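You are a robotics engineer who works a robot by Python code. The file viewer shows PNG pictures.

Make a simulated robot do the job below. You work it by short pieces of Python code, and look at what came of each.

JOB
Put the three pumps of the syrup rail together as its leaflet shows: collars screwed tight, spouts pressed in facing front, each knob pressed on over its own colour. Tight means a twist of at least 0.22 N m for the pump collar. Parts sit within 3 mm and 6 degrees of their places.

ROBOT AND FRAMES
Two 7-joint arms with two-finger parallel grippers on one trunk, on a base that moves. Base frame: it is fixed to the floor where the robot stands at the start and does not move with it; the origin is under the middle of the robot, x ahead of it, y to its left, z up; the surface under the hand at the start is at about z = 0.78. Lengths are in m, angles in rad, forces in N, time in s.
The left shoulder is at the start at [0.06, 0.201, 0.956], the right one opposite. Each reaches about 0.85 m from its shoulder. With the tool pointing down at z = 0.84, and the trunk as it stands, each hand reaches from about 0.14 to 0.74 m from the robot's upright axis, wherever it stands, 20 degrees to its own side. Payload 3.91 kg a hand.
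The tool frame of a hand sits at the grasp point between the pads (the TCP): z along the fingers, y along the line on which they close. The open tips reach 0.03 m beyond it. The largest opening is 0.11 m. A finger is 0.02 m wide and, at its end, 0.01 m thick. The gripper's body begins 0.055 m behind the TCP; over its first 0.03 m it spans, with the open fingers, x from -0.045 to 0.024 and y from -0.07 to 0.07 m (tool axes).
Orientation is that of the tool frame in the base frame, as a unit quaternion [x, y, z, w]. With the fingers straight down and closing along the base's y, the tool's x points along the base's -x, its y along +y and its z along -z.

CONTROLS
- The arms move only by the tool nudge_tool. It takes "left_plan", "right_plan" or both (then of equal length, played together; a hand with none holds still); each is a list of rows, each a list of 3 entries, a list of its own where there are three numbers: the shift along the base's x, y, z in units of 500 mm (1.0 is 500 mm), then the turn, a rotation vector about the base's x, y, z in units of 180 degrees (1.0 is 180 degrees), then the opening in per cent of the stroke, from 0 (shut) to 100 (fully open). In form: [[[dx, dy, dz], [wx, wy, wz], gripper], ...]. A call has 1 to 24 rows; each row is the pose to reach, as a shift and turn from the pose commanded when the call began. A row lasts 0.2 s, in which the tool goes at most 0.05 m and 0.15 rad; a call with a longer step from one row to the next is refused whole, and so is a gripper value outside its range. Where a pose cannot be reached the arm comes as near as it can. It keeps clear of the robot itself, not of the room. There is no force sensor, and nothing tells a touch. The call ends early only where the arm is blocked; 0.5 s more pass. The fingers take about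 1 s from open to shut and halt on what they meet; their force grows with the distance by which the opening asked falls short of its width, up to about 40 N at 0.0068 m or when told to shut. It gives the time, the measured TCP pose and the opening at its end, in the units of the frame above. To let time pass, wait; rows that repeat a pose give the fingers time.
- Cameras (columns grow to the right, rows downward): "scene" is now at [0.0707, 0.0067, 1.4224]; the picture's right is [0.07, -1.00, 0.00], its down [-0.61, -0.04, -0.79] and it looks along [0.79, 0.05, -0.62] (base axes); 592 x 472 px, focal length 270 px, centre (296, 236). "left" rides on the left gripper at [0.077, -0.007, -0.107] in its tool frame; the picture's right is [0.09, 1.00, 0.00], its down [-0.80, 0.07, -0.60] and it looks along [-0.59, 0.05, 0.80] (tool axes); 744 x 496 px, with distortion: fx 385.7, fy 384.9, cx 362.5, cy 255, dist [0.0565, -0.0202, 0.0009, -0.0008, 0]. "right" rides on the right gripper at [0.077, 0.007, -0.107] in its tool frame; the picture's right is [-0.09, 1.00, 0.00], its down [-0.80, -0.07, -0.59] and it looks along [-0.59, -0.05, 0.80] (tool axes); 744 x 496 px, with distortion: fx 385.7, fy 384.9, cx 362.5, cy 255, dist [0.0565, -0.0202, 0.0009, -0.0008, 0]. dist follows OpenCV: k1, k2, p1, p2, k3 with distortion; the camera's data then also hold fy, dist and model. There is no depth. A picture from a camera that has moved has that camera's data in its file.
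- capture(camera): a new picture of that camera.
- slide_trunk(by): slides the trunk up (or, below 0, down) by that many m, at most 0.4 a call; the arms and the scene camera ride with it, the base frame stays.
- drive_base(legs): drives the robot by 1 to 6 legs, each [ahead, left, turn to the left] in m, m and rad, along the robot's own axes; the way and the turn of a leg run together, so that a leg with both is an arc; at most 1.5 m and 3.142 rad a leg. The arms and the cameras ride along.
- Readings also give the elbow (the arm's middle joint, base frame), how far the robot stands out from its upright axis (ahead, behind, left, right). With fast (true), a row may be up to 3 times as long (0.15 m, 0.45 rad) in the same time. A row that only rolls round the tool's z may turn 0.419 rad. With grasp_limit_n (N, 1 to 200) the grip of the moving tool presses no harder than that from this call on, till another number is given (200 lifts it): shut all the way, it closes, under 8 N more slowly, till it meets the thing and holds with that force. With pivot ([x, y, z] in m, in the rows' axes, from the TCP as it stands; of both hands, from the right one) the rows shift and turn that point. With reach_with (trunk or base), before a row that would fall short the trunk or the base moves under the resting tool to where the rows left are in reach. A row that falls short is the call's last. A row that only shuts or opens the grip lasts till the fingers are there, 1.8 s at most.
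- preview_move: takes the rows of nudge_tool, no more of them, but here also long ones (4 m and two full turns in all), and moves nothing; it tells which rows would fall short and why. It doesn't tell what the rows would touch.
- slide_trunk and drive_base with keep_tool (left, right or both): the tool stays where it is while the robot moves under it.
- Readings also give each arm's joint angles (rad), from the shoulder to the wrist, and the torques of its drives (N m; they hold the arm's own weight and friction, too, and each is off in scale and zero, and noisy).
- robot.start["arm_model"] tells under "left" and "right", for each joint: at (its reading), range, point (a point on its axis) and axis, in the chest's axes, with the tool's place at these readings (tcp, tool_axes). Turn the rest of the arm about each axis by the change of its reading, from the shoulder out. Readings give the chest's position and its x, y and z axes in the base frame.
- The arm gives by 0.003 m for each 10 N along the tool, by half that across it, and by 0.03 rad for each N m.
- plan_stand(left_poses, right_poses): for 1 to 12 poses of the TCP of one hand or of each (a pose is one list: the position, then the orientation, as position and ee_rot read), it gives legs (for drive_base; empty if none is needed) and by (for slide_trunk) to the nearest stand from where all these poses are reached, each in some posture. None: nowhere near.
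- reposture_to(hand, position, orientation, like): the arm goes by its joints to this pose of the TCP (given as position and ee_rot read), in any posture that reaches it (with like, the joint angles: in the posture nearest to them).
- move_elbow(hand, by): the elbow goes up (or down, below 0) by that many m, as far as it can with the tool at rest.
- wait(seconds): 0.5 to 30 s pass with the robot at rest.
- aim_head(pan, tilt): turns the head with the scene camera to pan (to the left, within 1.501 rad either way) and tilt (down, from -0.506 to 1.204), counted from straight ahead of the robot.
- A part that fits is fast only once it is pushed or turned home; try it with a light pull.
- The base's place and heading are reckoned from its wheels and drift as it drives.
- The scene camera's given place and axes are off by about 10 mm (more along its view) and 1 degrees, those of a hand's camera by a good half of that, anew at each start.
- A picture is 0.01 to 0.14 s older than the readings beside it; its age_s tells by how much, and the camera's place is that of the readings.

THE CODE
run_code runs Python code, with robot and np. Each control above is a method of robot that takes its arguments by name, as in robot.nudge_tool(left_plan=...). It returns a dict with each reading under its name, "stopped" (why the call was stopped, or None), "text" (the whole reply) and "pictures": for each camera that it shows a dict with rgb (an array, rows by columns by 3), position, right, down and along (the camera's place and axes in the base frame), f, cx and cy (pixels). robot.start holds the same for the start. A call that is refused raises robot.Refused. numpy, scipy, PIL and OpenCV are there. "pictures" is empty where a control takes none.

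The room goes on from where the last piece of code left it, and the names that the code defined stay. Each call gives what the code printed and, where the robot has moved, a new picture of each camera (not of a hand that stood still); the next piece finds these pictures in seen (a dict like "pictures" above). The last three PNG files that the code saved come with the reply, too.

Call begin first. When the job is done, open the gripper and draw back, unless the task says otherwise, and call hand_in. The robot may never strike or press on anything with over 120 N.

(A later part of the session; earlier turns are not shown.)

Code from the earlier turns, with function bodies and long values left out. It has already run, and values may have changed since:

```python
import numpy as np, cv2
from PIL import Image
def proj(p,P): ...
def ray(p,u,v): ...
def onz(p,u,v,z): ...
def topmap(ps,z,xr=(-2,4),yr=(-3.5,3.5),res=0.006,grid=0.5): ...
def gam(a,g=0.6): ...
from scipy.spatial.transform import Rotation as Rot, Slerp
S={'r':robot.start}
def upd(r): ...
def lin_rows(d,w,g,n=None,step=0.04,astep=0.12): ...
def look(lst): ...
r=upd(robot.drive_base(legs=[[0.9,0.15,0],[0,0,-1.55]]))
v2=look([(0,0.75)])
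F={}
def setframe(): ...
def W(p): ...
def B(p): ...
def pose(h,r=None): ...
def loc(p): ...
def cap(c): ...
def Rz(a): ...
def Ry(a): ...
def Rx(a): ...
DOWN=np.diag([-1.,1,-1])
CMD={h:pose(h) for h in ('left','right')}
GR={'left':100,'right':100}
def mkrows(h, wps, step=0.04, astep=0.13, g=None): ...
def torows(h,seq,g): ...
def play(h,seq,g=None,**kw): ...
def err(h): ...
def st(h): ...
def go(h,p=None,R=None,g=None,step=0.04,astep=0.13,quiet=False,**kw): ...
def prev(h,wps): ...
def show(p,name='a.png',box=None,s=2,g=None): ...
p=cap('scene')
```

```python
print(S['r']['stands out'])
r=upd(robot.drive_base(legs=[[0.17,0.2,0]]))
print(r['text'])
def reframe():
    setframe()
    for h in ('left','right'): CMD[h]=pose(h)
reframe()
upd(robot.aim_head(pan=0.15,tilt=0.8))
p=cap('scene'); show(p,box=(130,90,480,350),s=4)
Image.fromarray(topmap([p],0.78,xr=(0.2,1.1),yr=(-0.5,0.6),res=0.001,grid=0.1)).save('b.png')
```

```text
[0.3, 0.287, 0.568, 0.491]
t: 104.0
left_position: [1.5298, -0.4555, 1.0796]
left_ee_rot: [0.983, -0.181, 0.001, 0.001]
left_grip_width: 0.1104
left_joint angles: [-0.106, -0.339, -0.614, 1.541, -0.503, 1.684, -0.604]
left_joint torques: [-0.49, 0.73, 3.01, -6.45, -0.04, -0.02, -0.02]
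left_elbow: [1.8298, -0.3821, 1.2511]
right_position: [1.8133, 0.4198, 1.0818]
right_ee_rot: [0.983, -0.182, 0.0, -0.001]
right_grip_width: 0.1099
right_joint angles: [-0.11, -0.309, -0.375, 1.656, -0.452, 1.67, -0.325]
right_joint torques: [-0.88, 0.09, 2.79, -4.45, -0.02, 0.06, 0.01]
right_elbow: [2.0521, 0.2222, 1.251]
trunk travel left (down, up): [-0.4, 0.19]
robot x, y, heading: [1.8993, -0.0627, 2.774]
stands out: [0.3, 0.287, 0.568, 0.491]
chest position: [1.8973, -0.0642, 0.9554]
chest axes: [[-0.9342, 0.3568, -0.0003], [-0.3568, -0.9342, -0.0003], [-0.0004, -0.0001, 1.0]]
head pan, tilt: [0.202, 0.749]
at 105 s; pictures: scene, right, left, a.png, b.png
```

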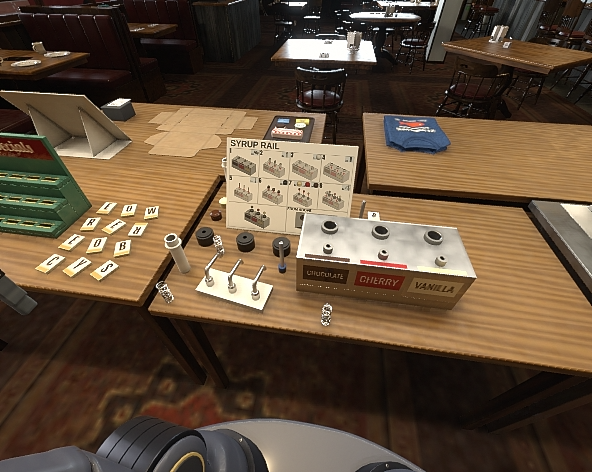

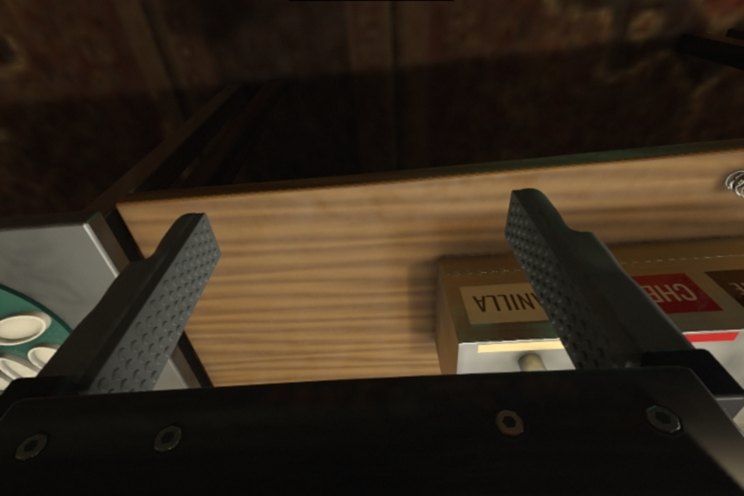

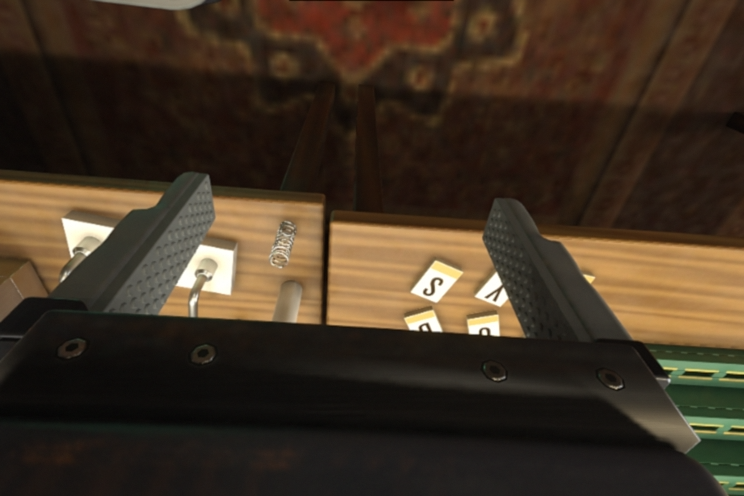

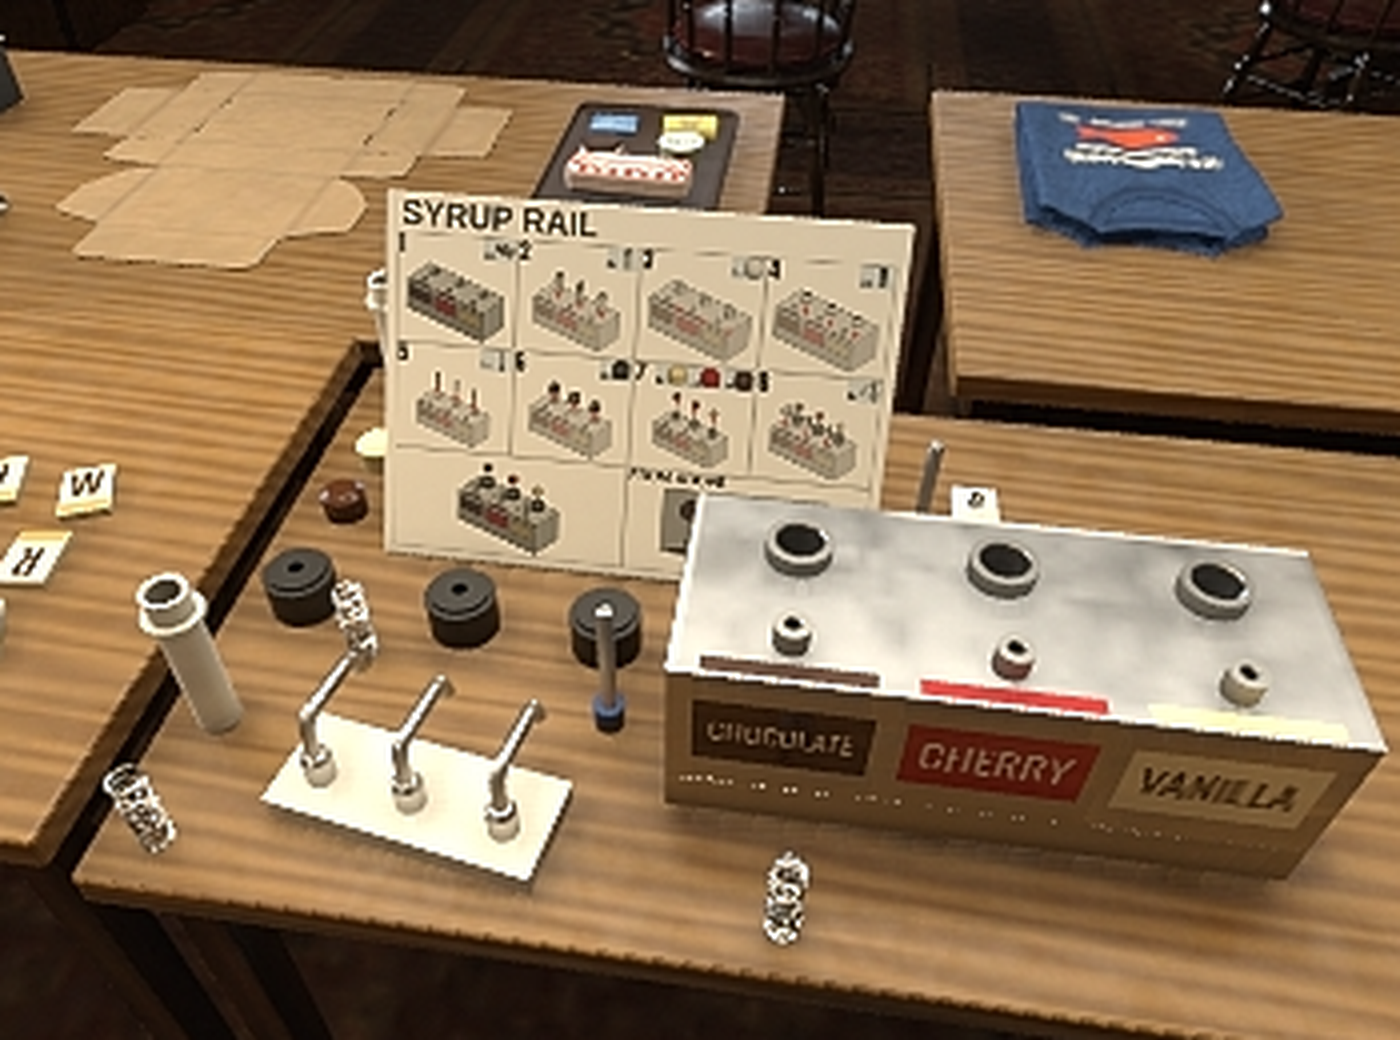

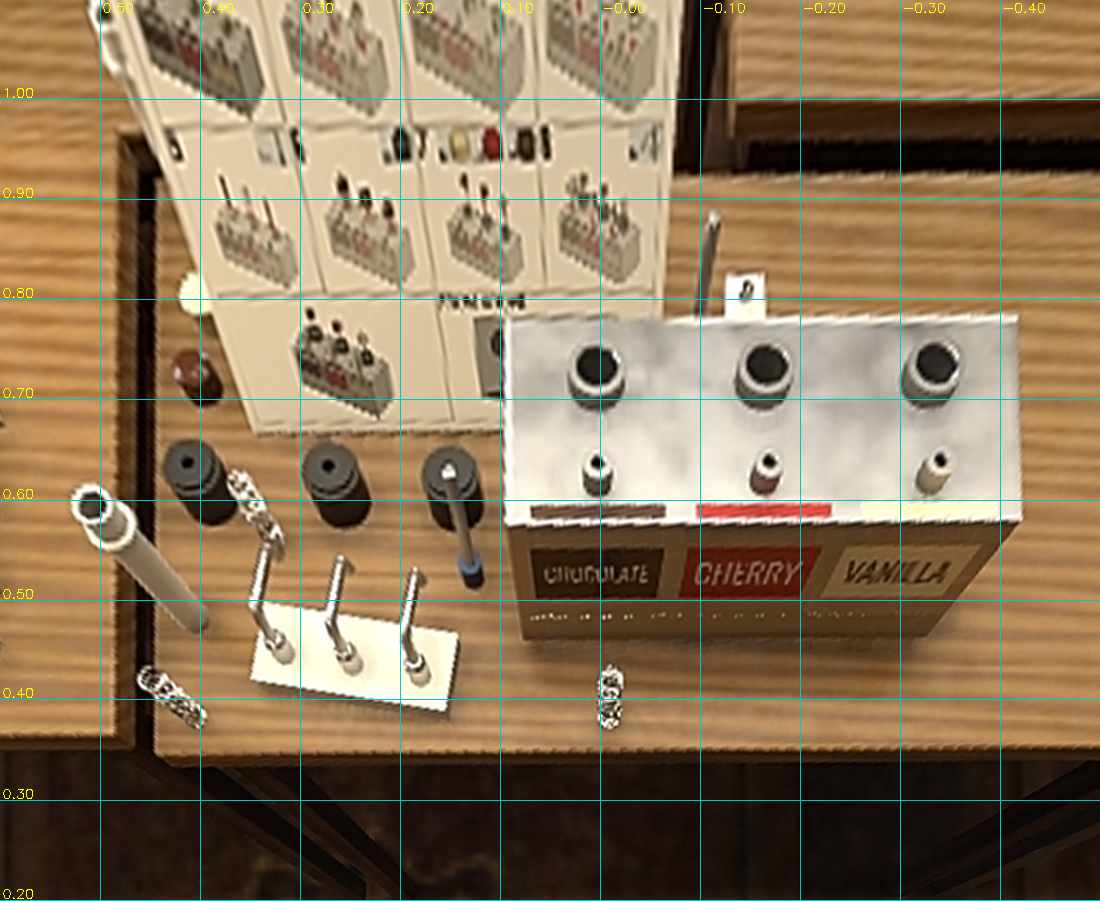

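```python
def TR(tilt=0,yaw=0,roll=0):
    # tool down, tilted forward by tilt about Y, then yawed about Z; roll about own axis (ccw from above)
    return Rz(yaw)@Ry(-tilt)@Rz(roll)@DOWN
def rot180(p): return np.ascontiguousarray(p['rgb'][::-1,::-1])
go('left',[0.45,0.25,1.12],TR(20))
go('left',[0.57,0.14,1.04],TR(40))
p=cap('left'); show(rot180(p),s=2.2)
print({k:v for k,v in p.items() if k!='rgb'})
```

```text
left p [0.4495 0.2488 1.1201] err mm [-0.5 -1.2  0.1] deg [-0.2 -0.1 -0. ] w 0.1104 q [-0.318, 0.047, -0.08, 1.477, -0.407, 1.354, 0.209] tq [-2.56, -5.54, 2.41, -6.89, -0.03, -0.47, -0.05]
left p [0.5681 0.1394 1.0399] err mm [-1.9 -0.6 -0.1] deg [-0.3 -0.  -0.1] w 0.1104 q [-0.428, 0.332, -0.086, 1.613, -0.726, 0.723, 0.665] tq [-4.36, -9.12, 2.26, -7.02, -0.35, -0.77, 0.07]
{'position': array([0.4394, 0.133 , 1.0707]), 'right': array([-0.0654,  0.996 , -0.0603]), 'down': array([0.2311, 0.074 , 0.9701]), 'along': array([ 0.9708,  0.0495, -0.2352]), 'f': 385.7, 'cx': 362.5, 'cy': 255.0, 'fy': 384.9, 'dist': array([ 0.0565, -0.0202,  0.0009, -0.0008,  0.    ]), 'model': 'radial', 'age_s': 0.046}
at 109 s; pictures: scene, left, a.png
```

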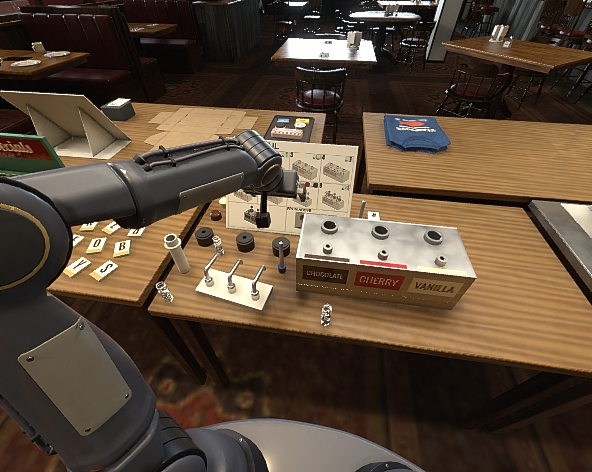

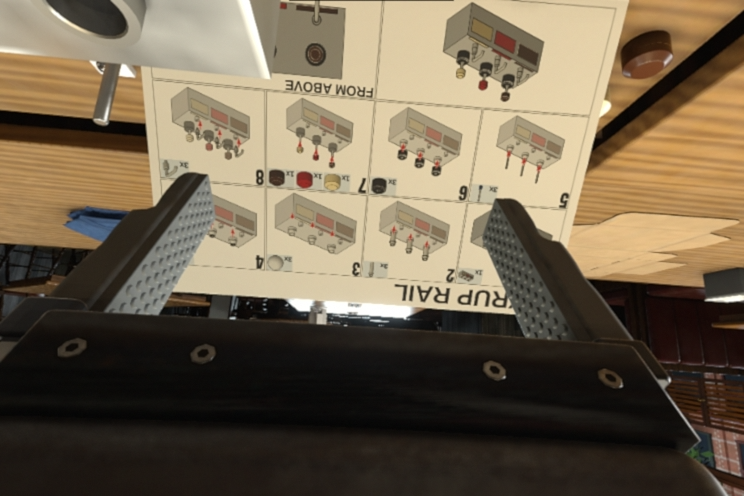

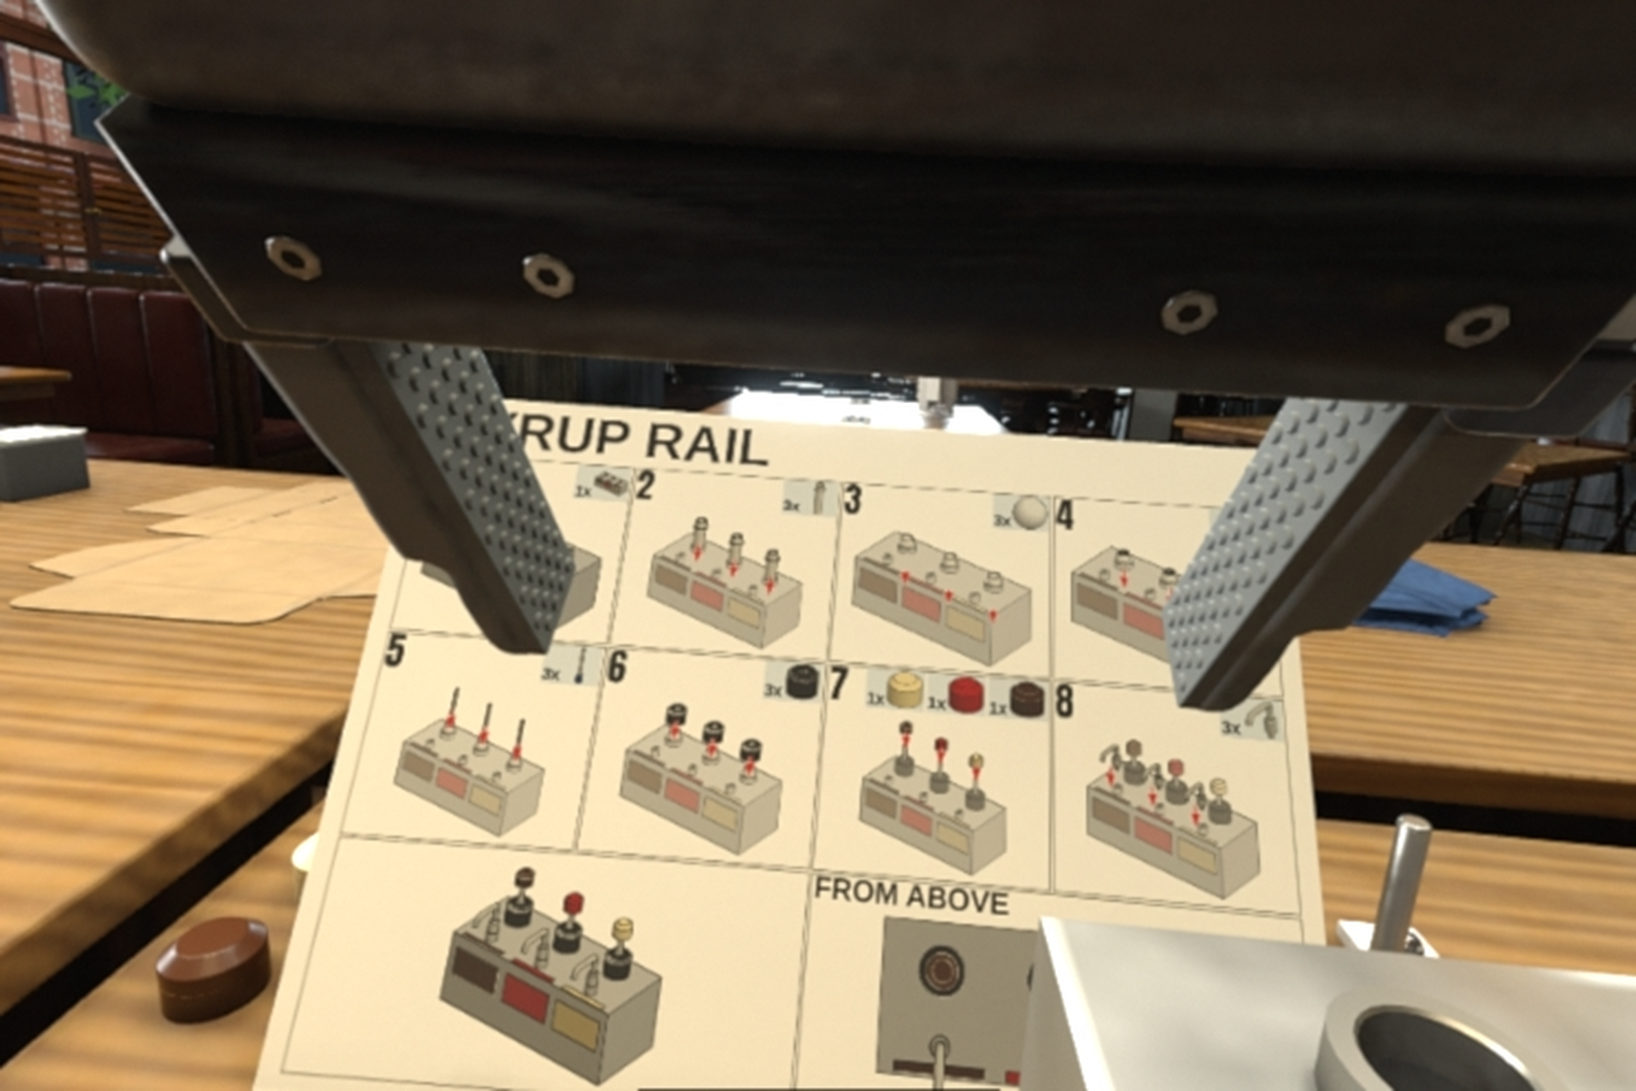

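```python
go('left',[0.62,0.08,1.04],TR(32))
p=cap('left'); show(rot180(p),'a.png',box=(100,180,700,496),s=2.6)
go('left',[0.61,0.21,1.04],TR(32))
p=cap('left'); show(rot180(p),'b.png',box=(100,180,700,496),s=2.6)
go('left',[0.61,0.12,1.00],TR(15,-20))
p=cap('left'); show(rot180(p),'c.png',box=(0,150,744,496),s=2.2)
```

```text
left p [0.6162 0.0789 1.0413] err mm [-3.8 -1.1  1.3] deg [-0.3 -0.1 -0.1] w 0.1104 q [-0.445, 0.593, -0.024, 1.23, -0.599, 0.981, 0.576] tq [-4.43, -12.78, 2.12, -7.12, -0.32, -0.69, -0.03]
left p [0.6096 0.212  1.0403] err mm [-0.4  2.   0.3] deg [-0.3 -0.2 -0.3] w 0.1104 q [-0.19, 0.428, -0.014, 1.339, -0.487, 0.901, 0.286] tq [-4.8, -11.09, 2.1, -7.51, -0.25, -0.68, 0.0]
left p [0.6083 0.1201 0.9987] err mm [-1.7  0.1 -1.3] deg [ 0.2 -0.2 -0. ] w 0.1104 q [-0.229, 0.674, 0.099, 1.089, -0.401, 1.234, 0.01] tq [-5.46, -14.25, 2.59, -6.52, 0.0, -0.45, 0.04]
at 113 s; pictures: scene, left, a.png, b.png, c.png
```

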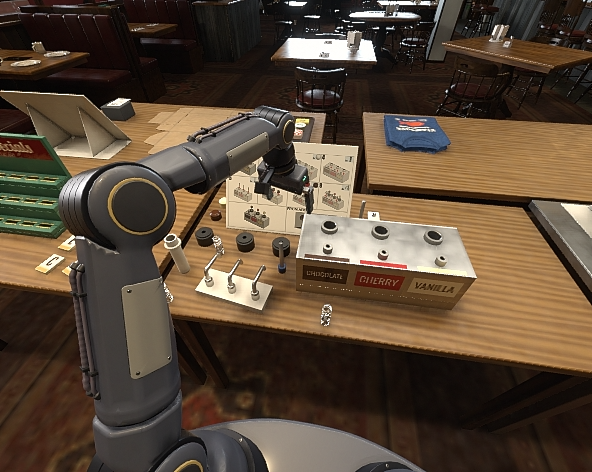

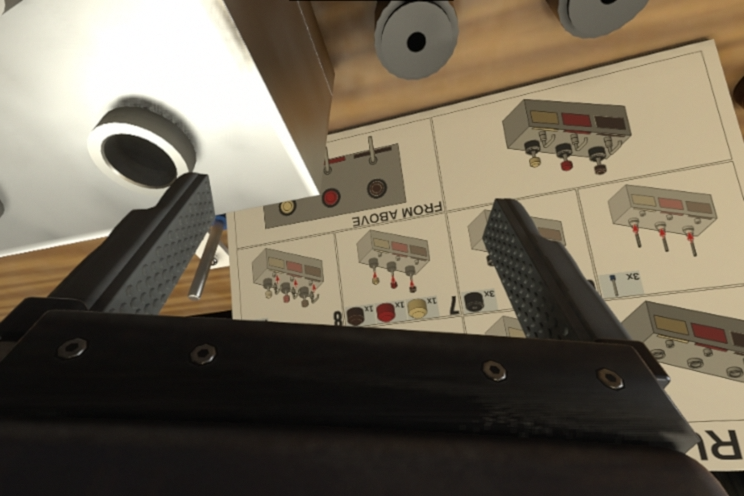

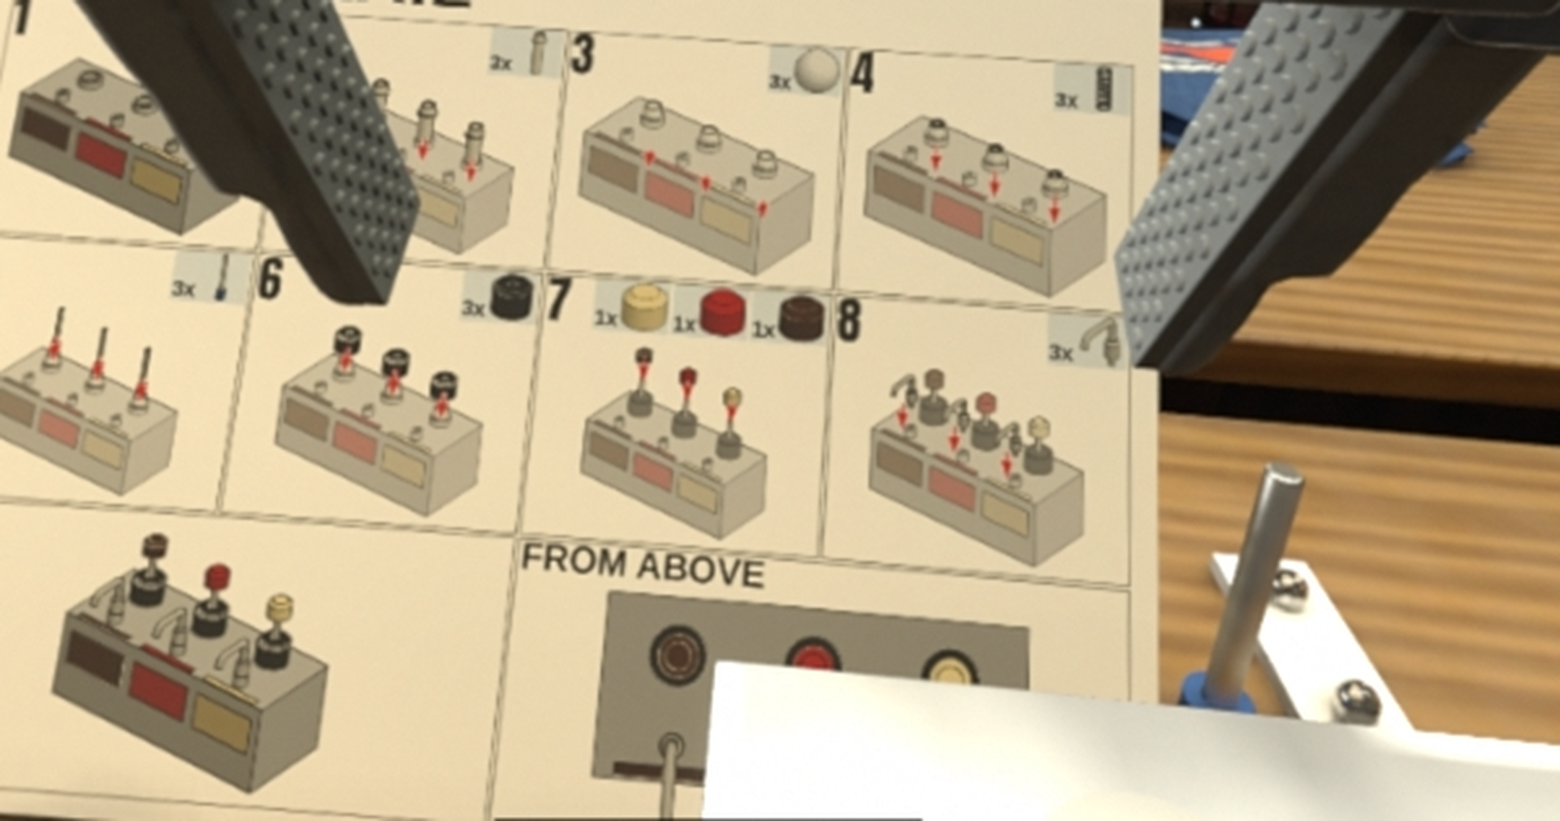

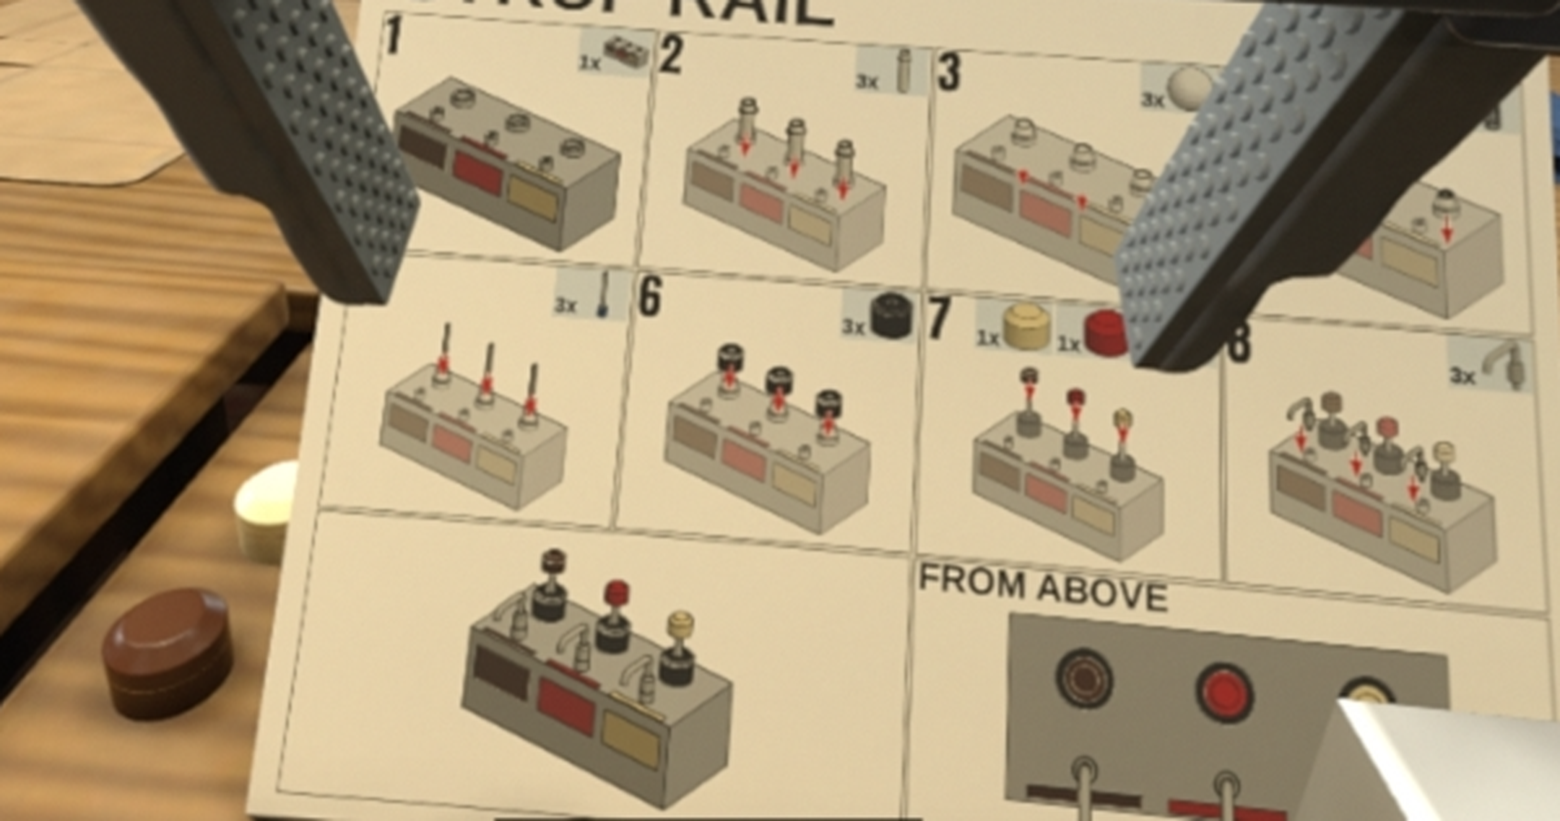

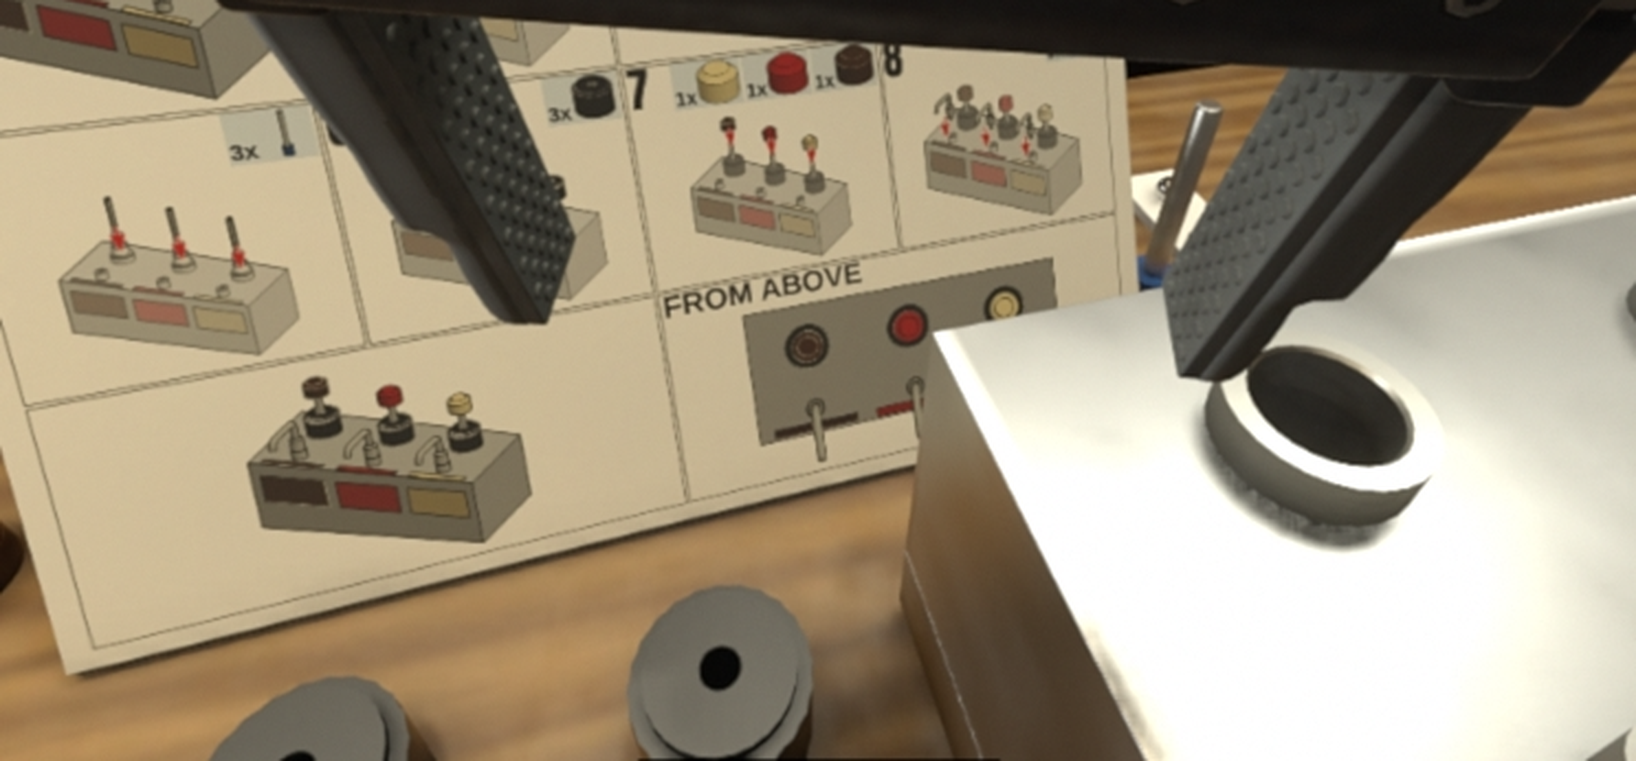

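```python
go('left',[0.5,0.2,1.15],TR(0))
r=upd(robot.drive_base(legs=[[0.12,0,0]]))
print(r['text'])
reframe()
go('left',[0.6,0.2,1.15],TR(0))
prev('left',[([0.7,0.2,1.15],TR(0)),([0.75,0.2,1.15],TR(0)),([0.8,0.2,1.15],TR(10))])
```

```text
left p [0.499  0.2016 1.1531] err mm [-1.   1.6  3.1] deg [-0.  -0.4 -0. ] w 0.1104 q [-0.3, 0.482, 0.019, 0.836, -0.363, 1.909, 0.204] tq [-4.96, -10.81, 1.42, -6.58, -0.11, 0.09, 0.03]
t: 116.3
left_position: [1.248, -0.0269, 1.1516]
left_ee_rot: [0.983, -0.186, -0.001, -0.001]
left_grip_width: 0.1104
left_joint angles: [-0.3, 0.482, 0.019, 0.836, -0.363, 1.911, 0.204]
left_joint torques: [-4.63, -11.19, 1.7, -6.32, -0.05, -0.09, 0.0]
left_elbow: [1.4944, -0.1874, 1.2515]
right_position: [1.7008, 0.4659, 1.0789]
right_ee_rot: [0.983, -0.183, 0.0, -0.001]
right_grip_width: 0.1099
right_joint angles: [-0.11, -0.309, -0.375, 1.656, -0.454, 1.67, -0.325]
right_joint torques: [-0.75, -0.46, 2.74, -4.51, -0.02, 0.03, 0.01]
right_elbow: [1.9384, 0.2672, 1.2556]
trunk travel left (down, up): [-0.4, 0.19]
robot x, y, heading: [1.7875, -0.0157, 2.776]
stands out: [0.544, 0.287, 0.33, 0.492]
chest position: [1.7845, -0.0188, 0.9554]
chest axes: [[-0.9336, 0.3584, -0.0011], [-0.3584, -0.9336, 0.0005], [-0.0009, 0.0008, 1.0]]
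head pan, tilt: [0.15, 0.801]
left p [0.5469 0.2001 1.1529] err mm [-53.1   0.1   2.9] deg [ 0.  -0.2  0.1] w 0.1104 q [-0.37, 0.703, -0.3, 0.49, -0.169, 2.007, 0.063] tq [-5.23, -13.12, 0.71, -6.15, -0.13, -0.11, 0.06]
left hand would fall short: row 1, 2, 3 (row 1: joint 6 at its end (1 is at the shoulder); short by 0.095 m and 0.0 rad; no clear posture reaches the last pose from here; it does with the base 0.1 m ahead and 0.0 to the left and the trunk moved by 0.15; with reach_with the robot looks for a place from which the rows are in reach)
at 117 s; pictures: scene, right, left
```

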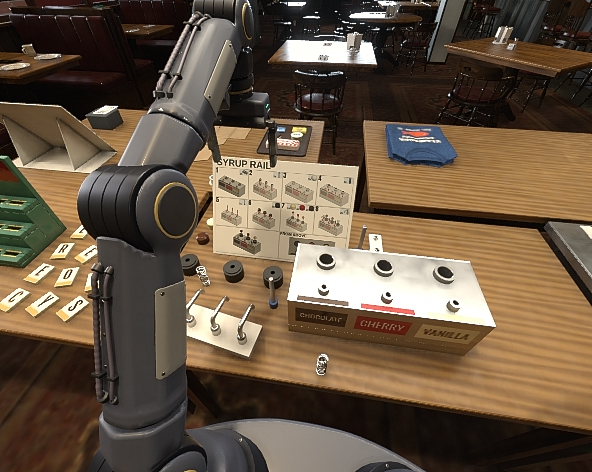

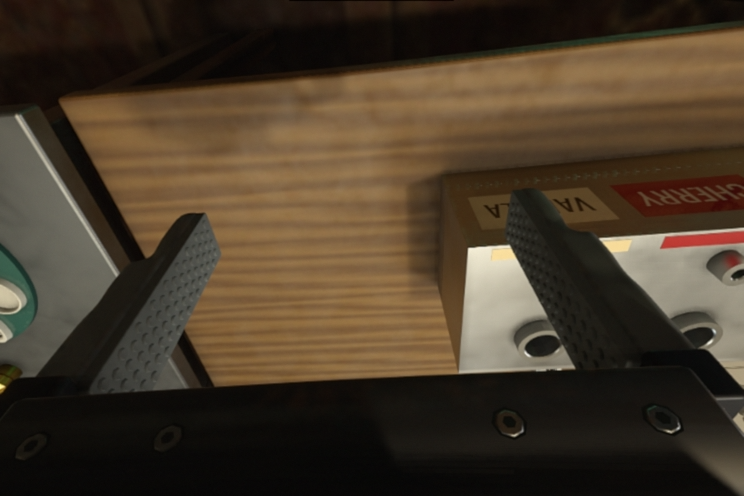

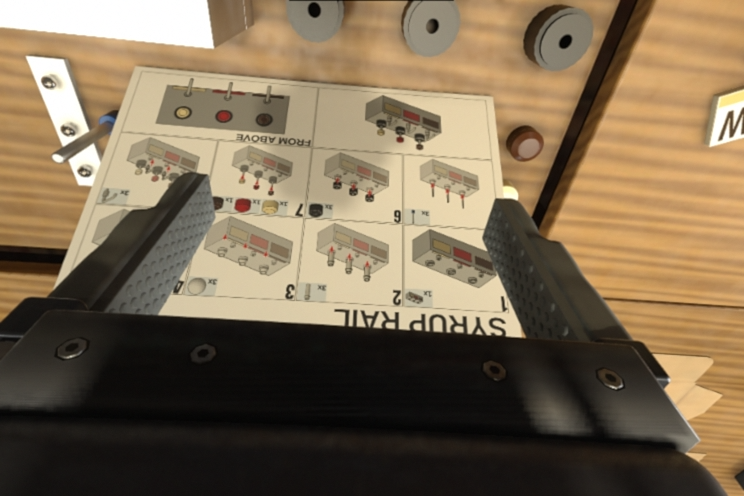

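```python
CMD['left']=pose('left')
r=upd(robot.slide_trunk(by=0.17)); print(r['text'])
for h in ('left','right'): CMD[h]=pose(h)
prev('left',[([0.6,0.2,1.15],TR(0)),([0.68,0.2,1.12],TR(0)),([0.72,0.2,1.12],TR(0)),([0.78,0.2,1.12],TR(15))])
```

```text
t: 119.7
left_position: [1.2029, -0.0075, 1.3218]
left_ee_rot: [0.983, -0.181, -0.002, 0.0]
left_grip_width: 0.1104
left_joint angles: [-0.382, 0.709, -0.351, 0.483, -0.134, 2.009, 0.051]
left_joint torques: [-5.15, -12.55, 0.44, -6.58, 0.0, 0.04, -0.06]
left_elbow: [1.4639, -0.1249, 1.3943]
right_position: [1.6998, 0.4651, 1.2486]
right_ee_rot: [0.983, -0.183, 0.0, -0.001]
right_grip_width: 0.1099
right_joint angles: [-0.105, -0.309, -0.374, 1.656, -0.452, 1.67, -0.326]
right_joint torques: [-1.0, -0.08, 3.04, -4.78, 0.0, 0.17, -0.01]
right_elbow: [1.9383, 0.2661, 1.4217]
trunk travel left (down, up): [-0.57, 0.02]
robot x, y, heading: [1.7876, -0.0157, 2.776]
stands out: [0.594, 0.287, 0.292, 0.492]
chest position: [1.7845, -0.0177, 1.1245]
chest axes: [[-0.9335, 0.3585, -0.0014], [-0.3585, -0.9335, 0.0006], [-0.0011, 0.0011, 1.0]]
head pan, tilt: [0.15, 0.801]
left hand would fall short: row 3, 4 (row 3: joint 4 at its end (1 is at the shoulder); short by 0.04 m and 0.0 rad; no clear posture reaches the last pose from here; it does with the base 0.1 m ahead and 0.0 to the left; it does with the tool turned by [0.192, 0.489, 0.0] rad about the base axes; with reach_with the robot looks for a place from which the rows are in reach)
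at 120 s; pictures: scene, right, left
```

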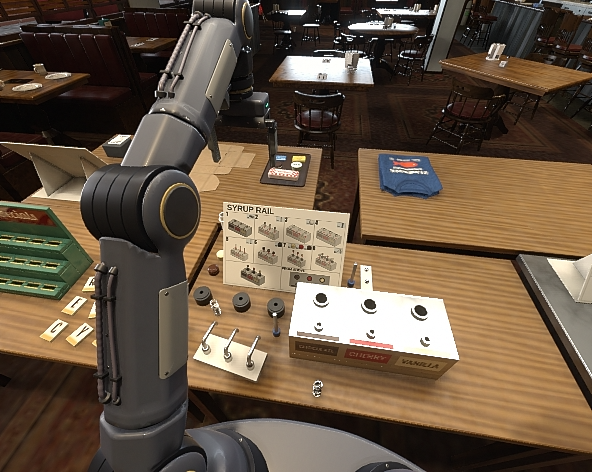

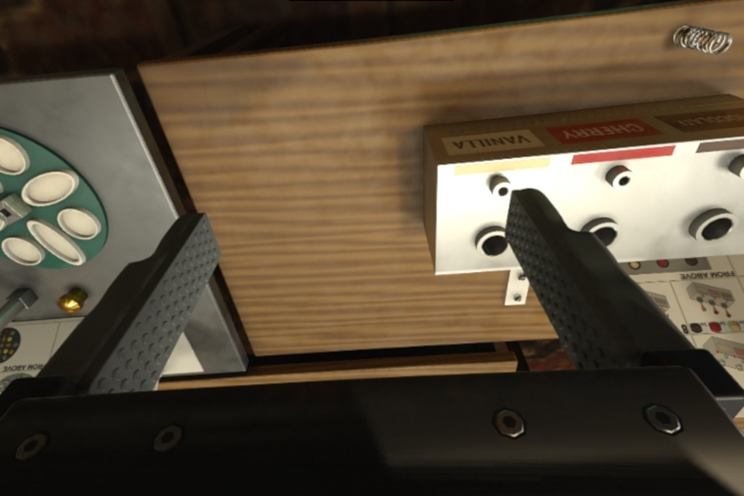

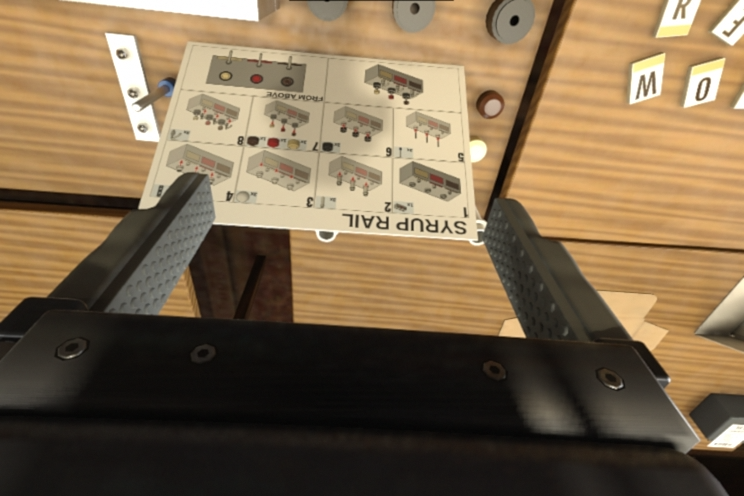

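```python
go('left',[0.6,0.25,1.15],TR(0,0,-45))
go('left',[0.67,0.33,1.10],TR(0,0,-90))
p1=cap('left'); show(p1,'a.png',box=(0,0,744,340),s=2.2)
go('left',[0.67,0.17,1.10],TR(0,0,-90))
p2=cap('left'); show(p2,'b.png',box=(0,0,744,340),s=2.2)
Image.fromarray(topmap([p1,p2],0.78,xr=(0.4,0.95),yr=(-0.3,0.55),res=0.0006,grid=0.05)).save('c.png')
```

```text
left p [0.6007 0.2505 1.1493] err mm [ 0.7  0.5 -0.7] deg [-0.1  0.1 -0.2] w 0.1104 q [-0.161, 0.747, -0.211, 0.885, -0.204, 1.524, -0.775] tq [-6.07, -15.17, 0.96, -6.83, -0.03, -0.07, 0.03]
left p [0.6703 0.329  1.0991] err mm [ 0.3 -1.  -0.9] deg [ 0.1  0.1 -0.1] w 0.1104 q [0.082, 1.138, -0.086, 0.202, -0.274, 1.754, -1.742] tq [-7.34, -18.97, 0.47, -6.61, -0.04, -0.14, 0.0]
left p [0.671  0.1671 1.0998] err mm [ 1.  -2.9 -0.2] deg [0.1 0.1 0. ] w 0.1104 q [-0.175, 1.124, -0.082, 0.41, -0.274, 1.653, -1.449] tq [-6.71, -17.88, 0.75, -7.09, 0.05, -0.02, -0.06]
at 126 s; pictures: scene, left, a.png, b.png, c.png
```

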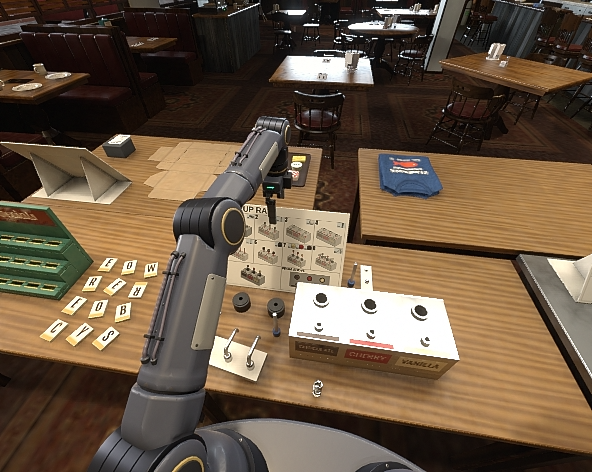

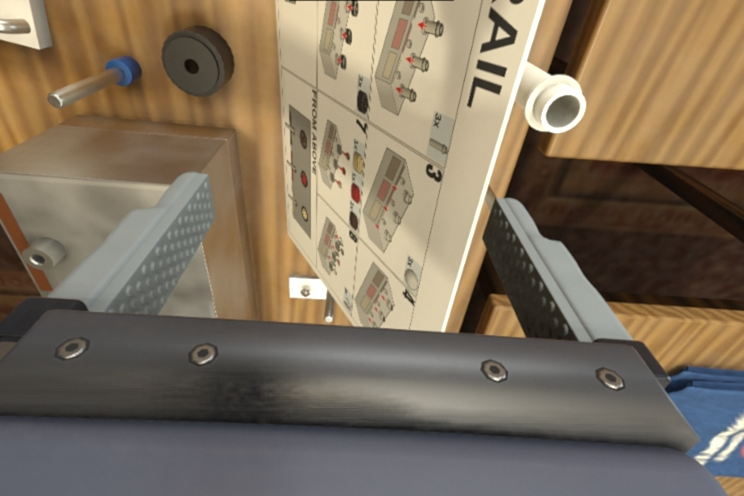

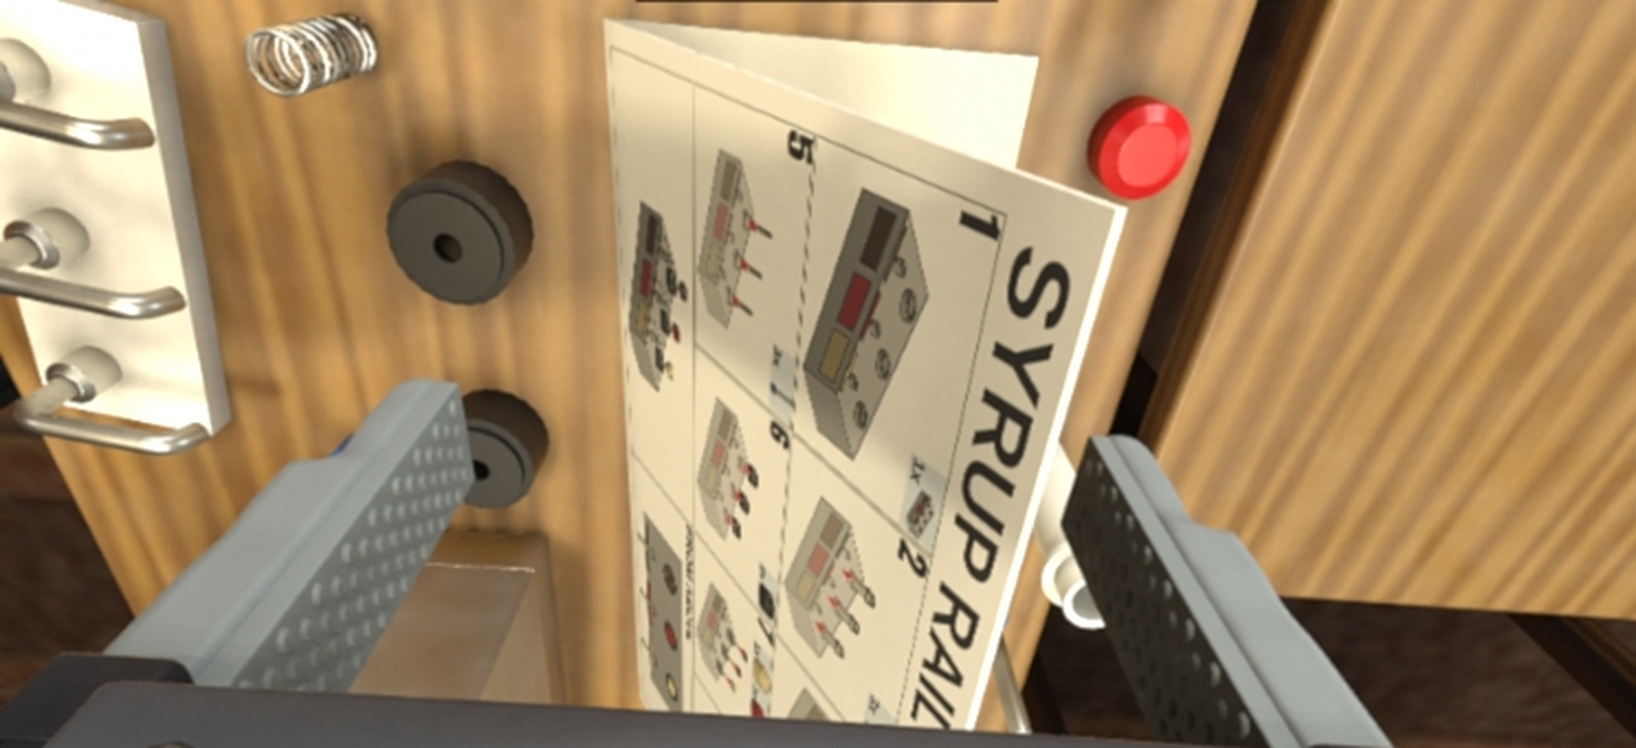

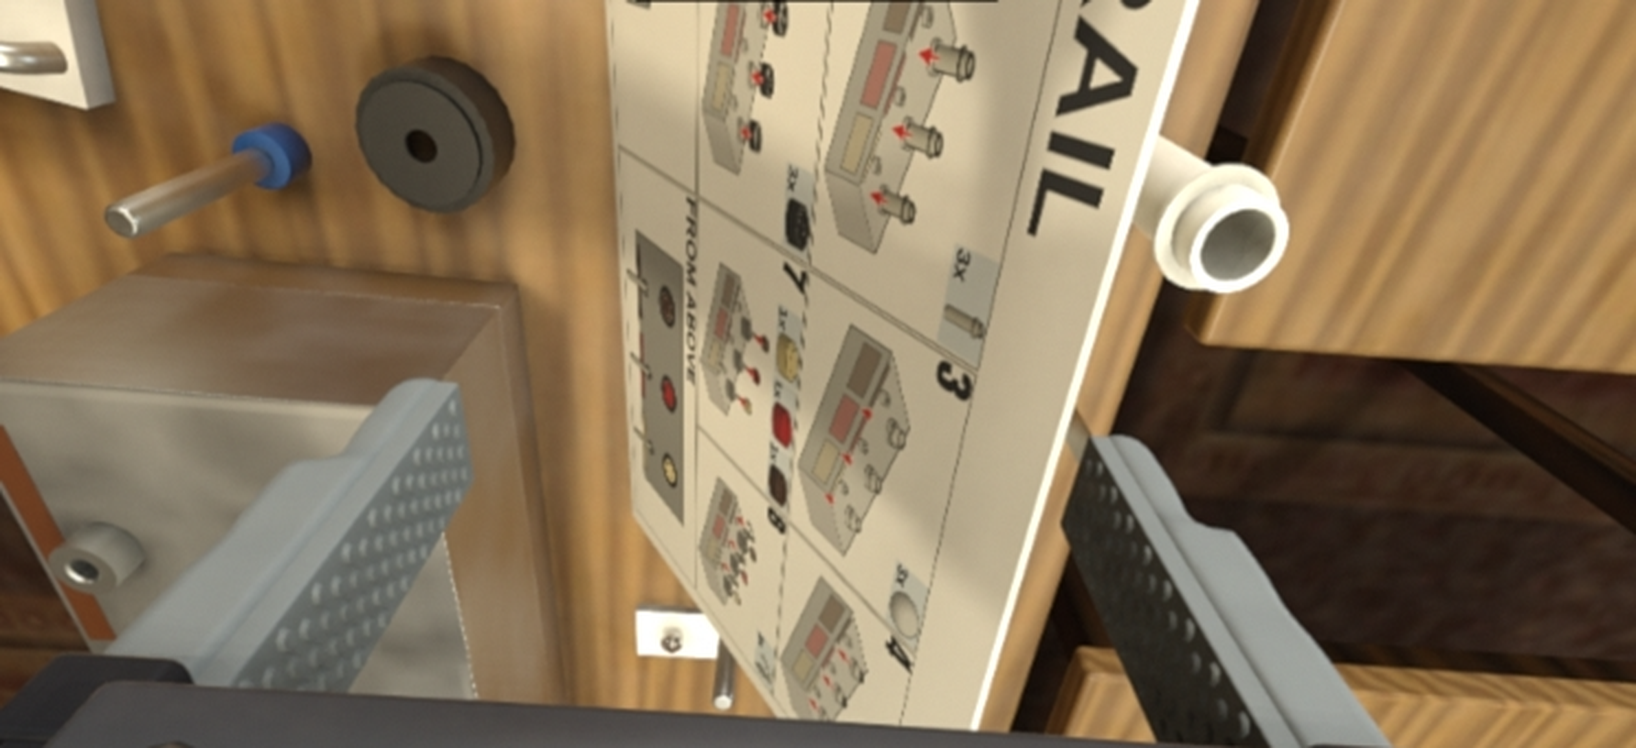

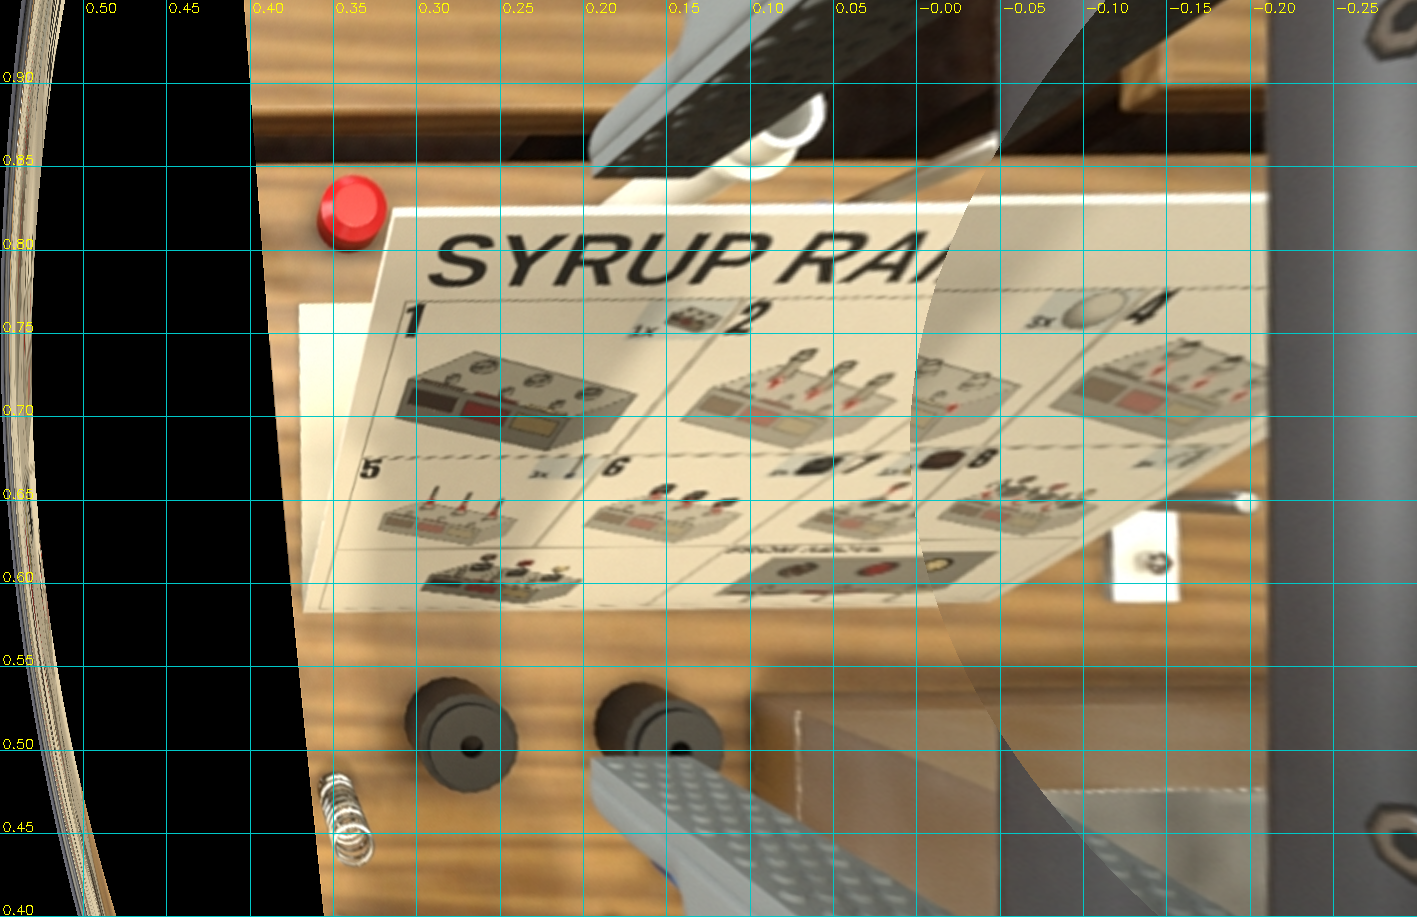

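```python
go('left',[0.5,0.3,1.15],TR(0,0,-45))
prev('right',[([0.3,-0.45,1.1],TR(0,0,90)),([0.3,-0.40,1.0],TR(35,110,0))])
```

```text
left p [0.4995 0.2974 1.1521] err mm [-0.5 -2.6  2.1] deg [-0.1  0.  -0.2] w 0.1104 q [-0.162, 0.408, -0.257, 1.368, -0.251, 1.356, -0.81] tq [-5.0, -10.12, 1.88, -6.68, -0.11, 0.04, -0.08]
every row is in reach
at 128 s; pictures: scene, left
```

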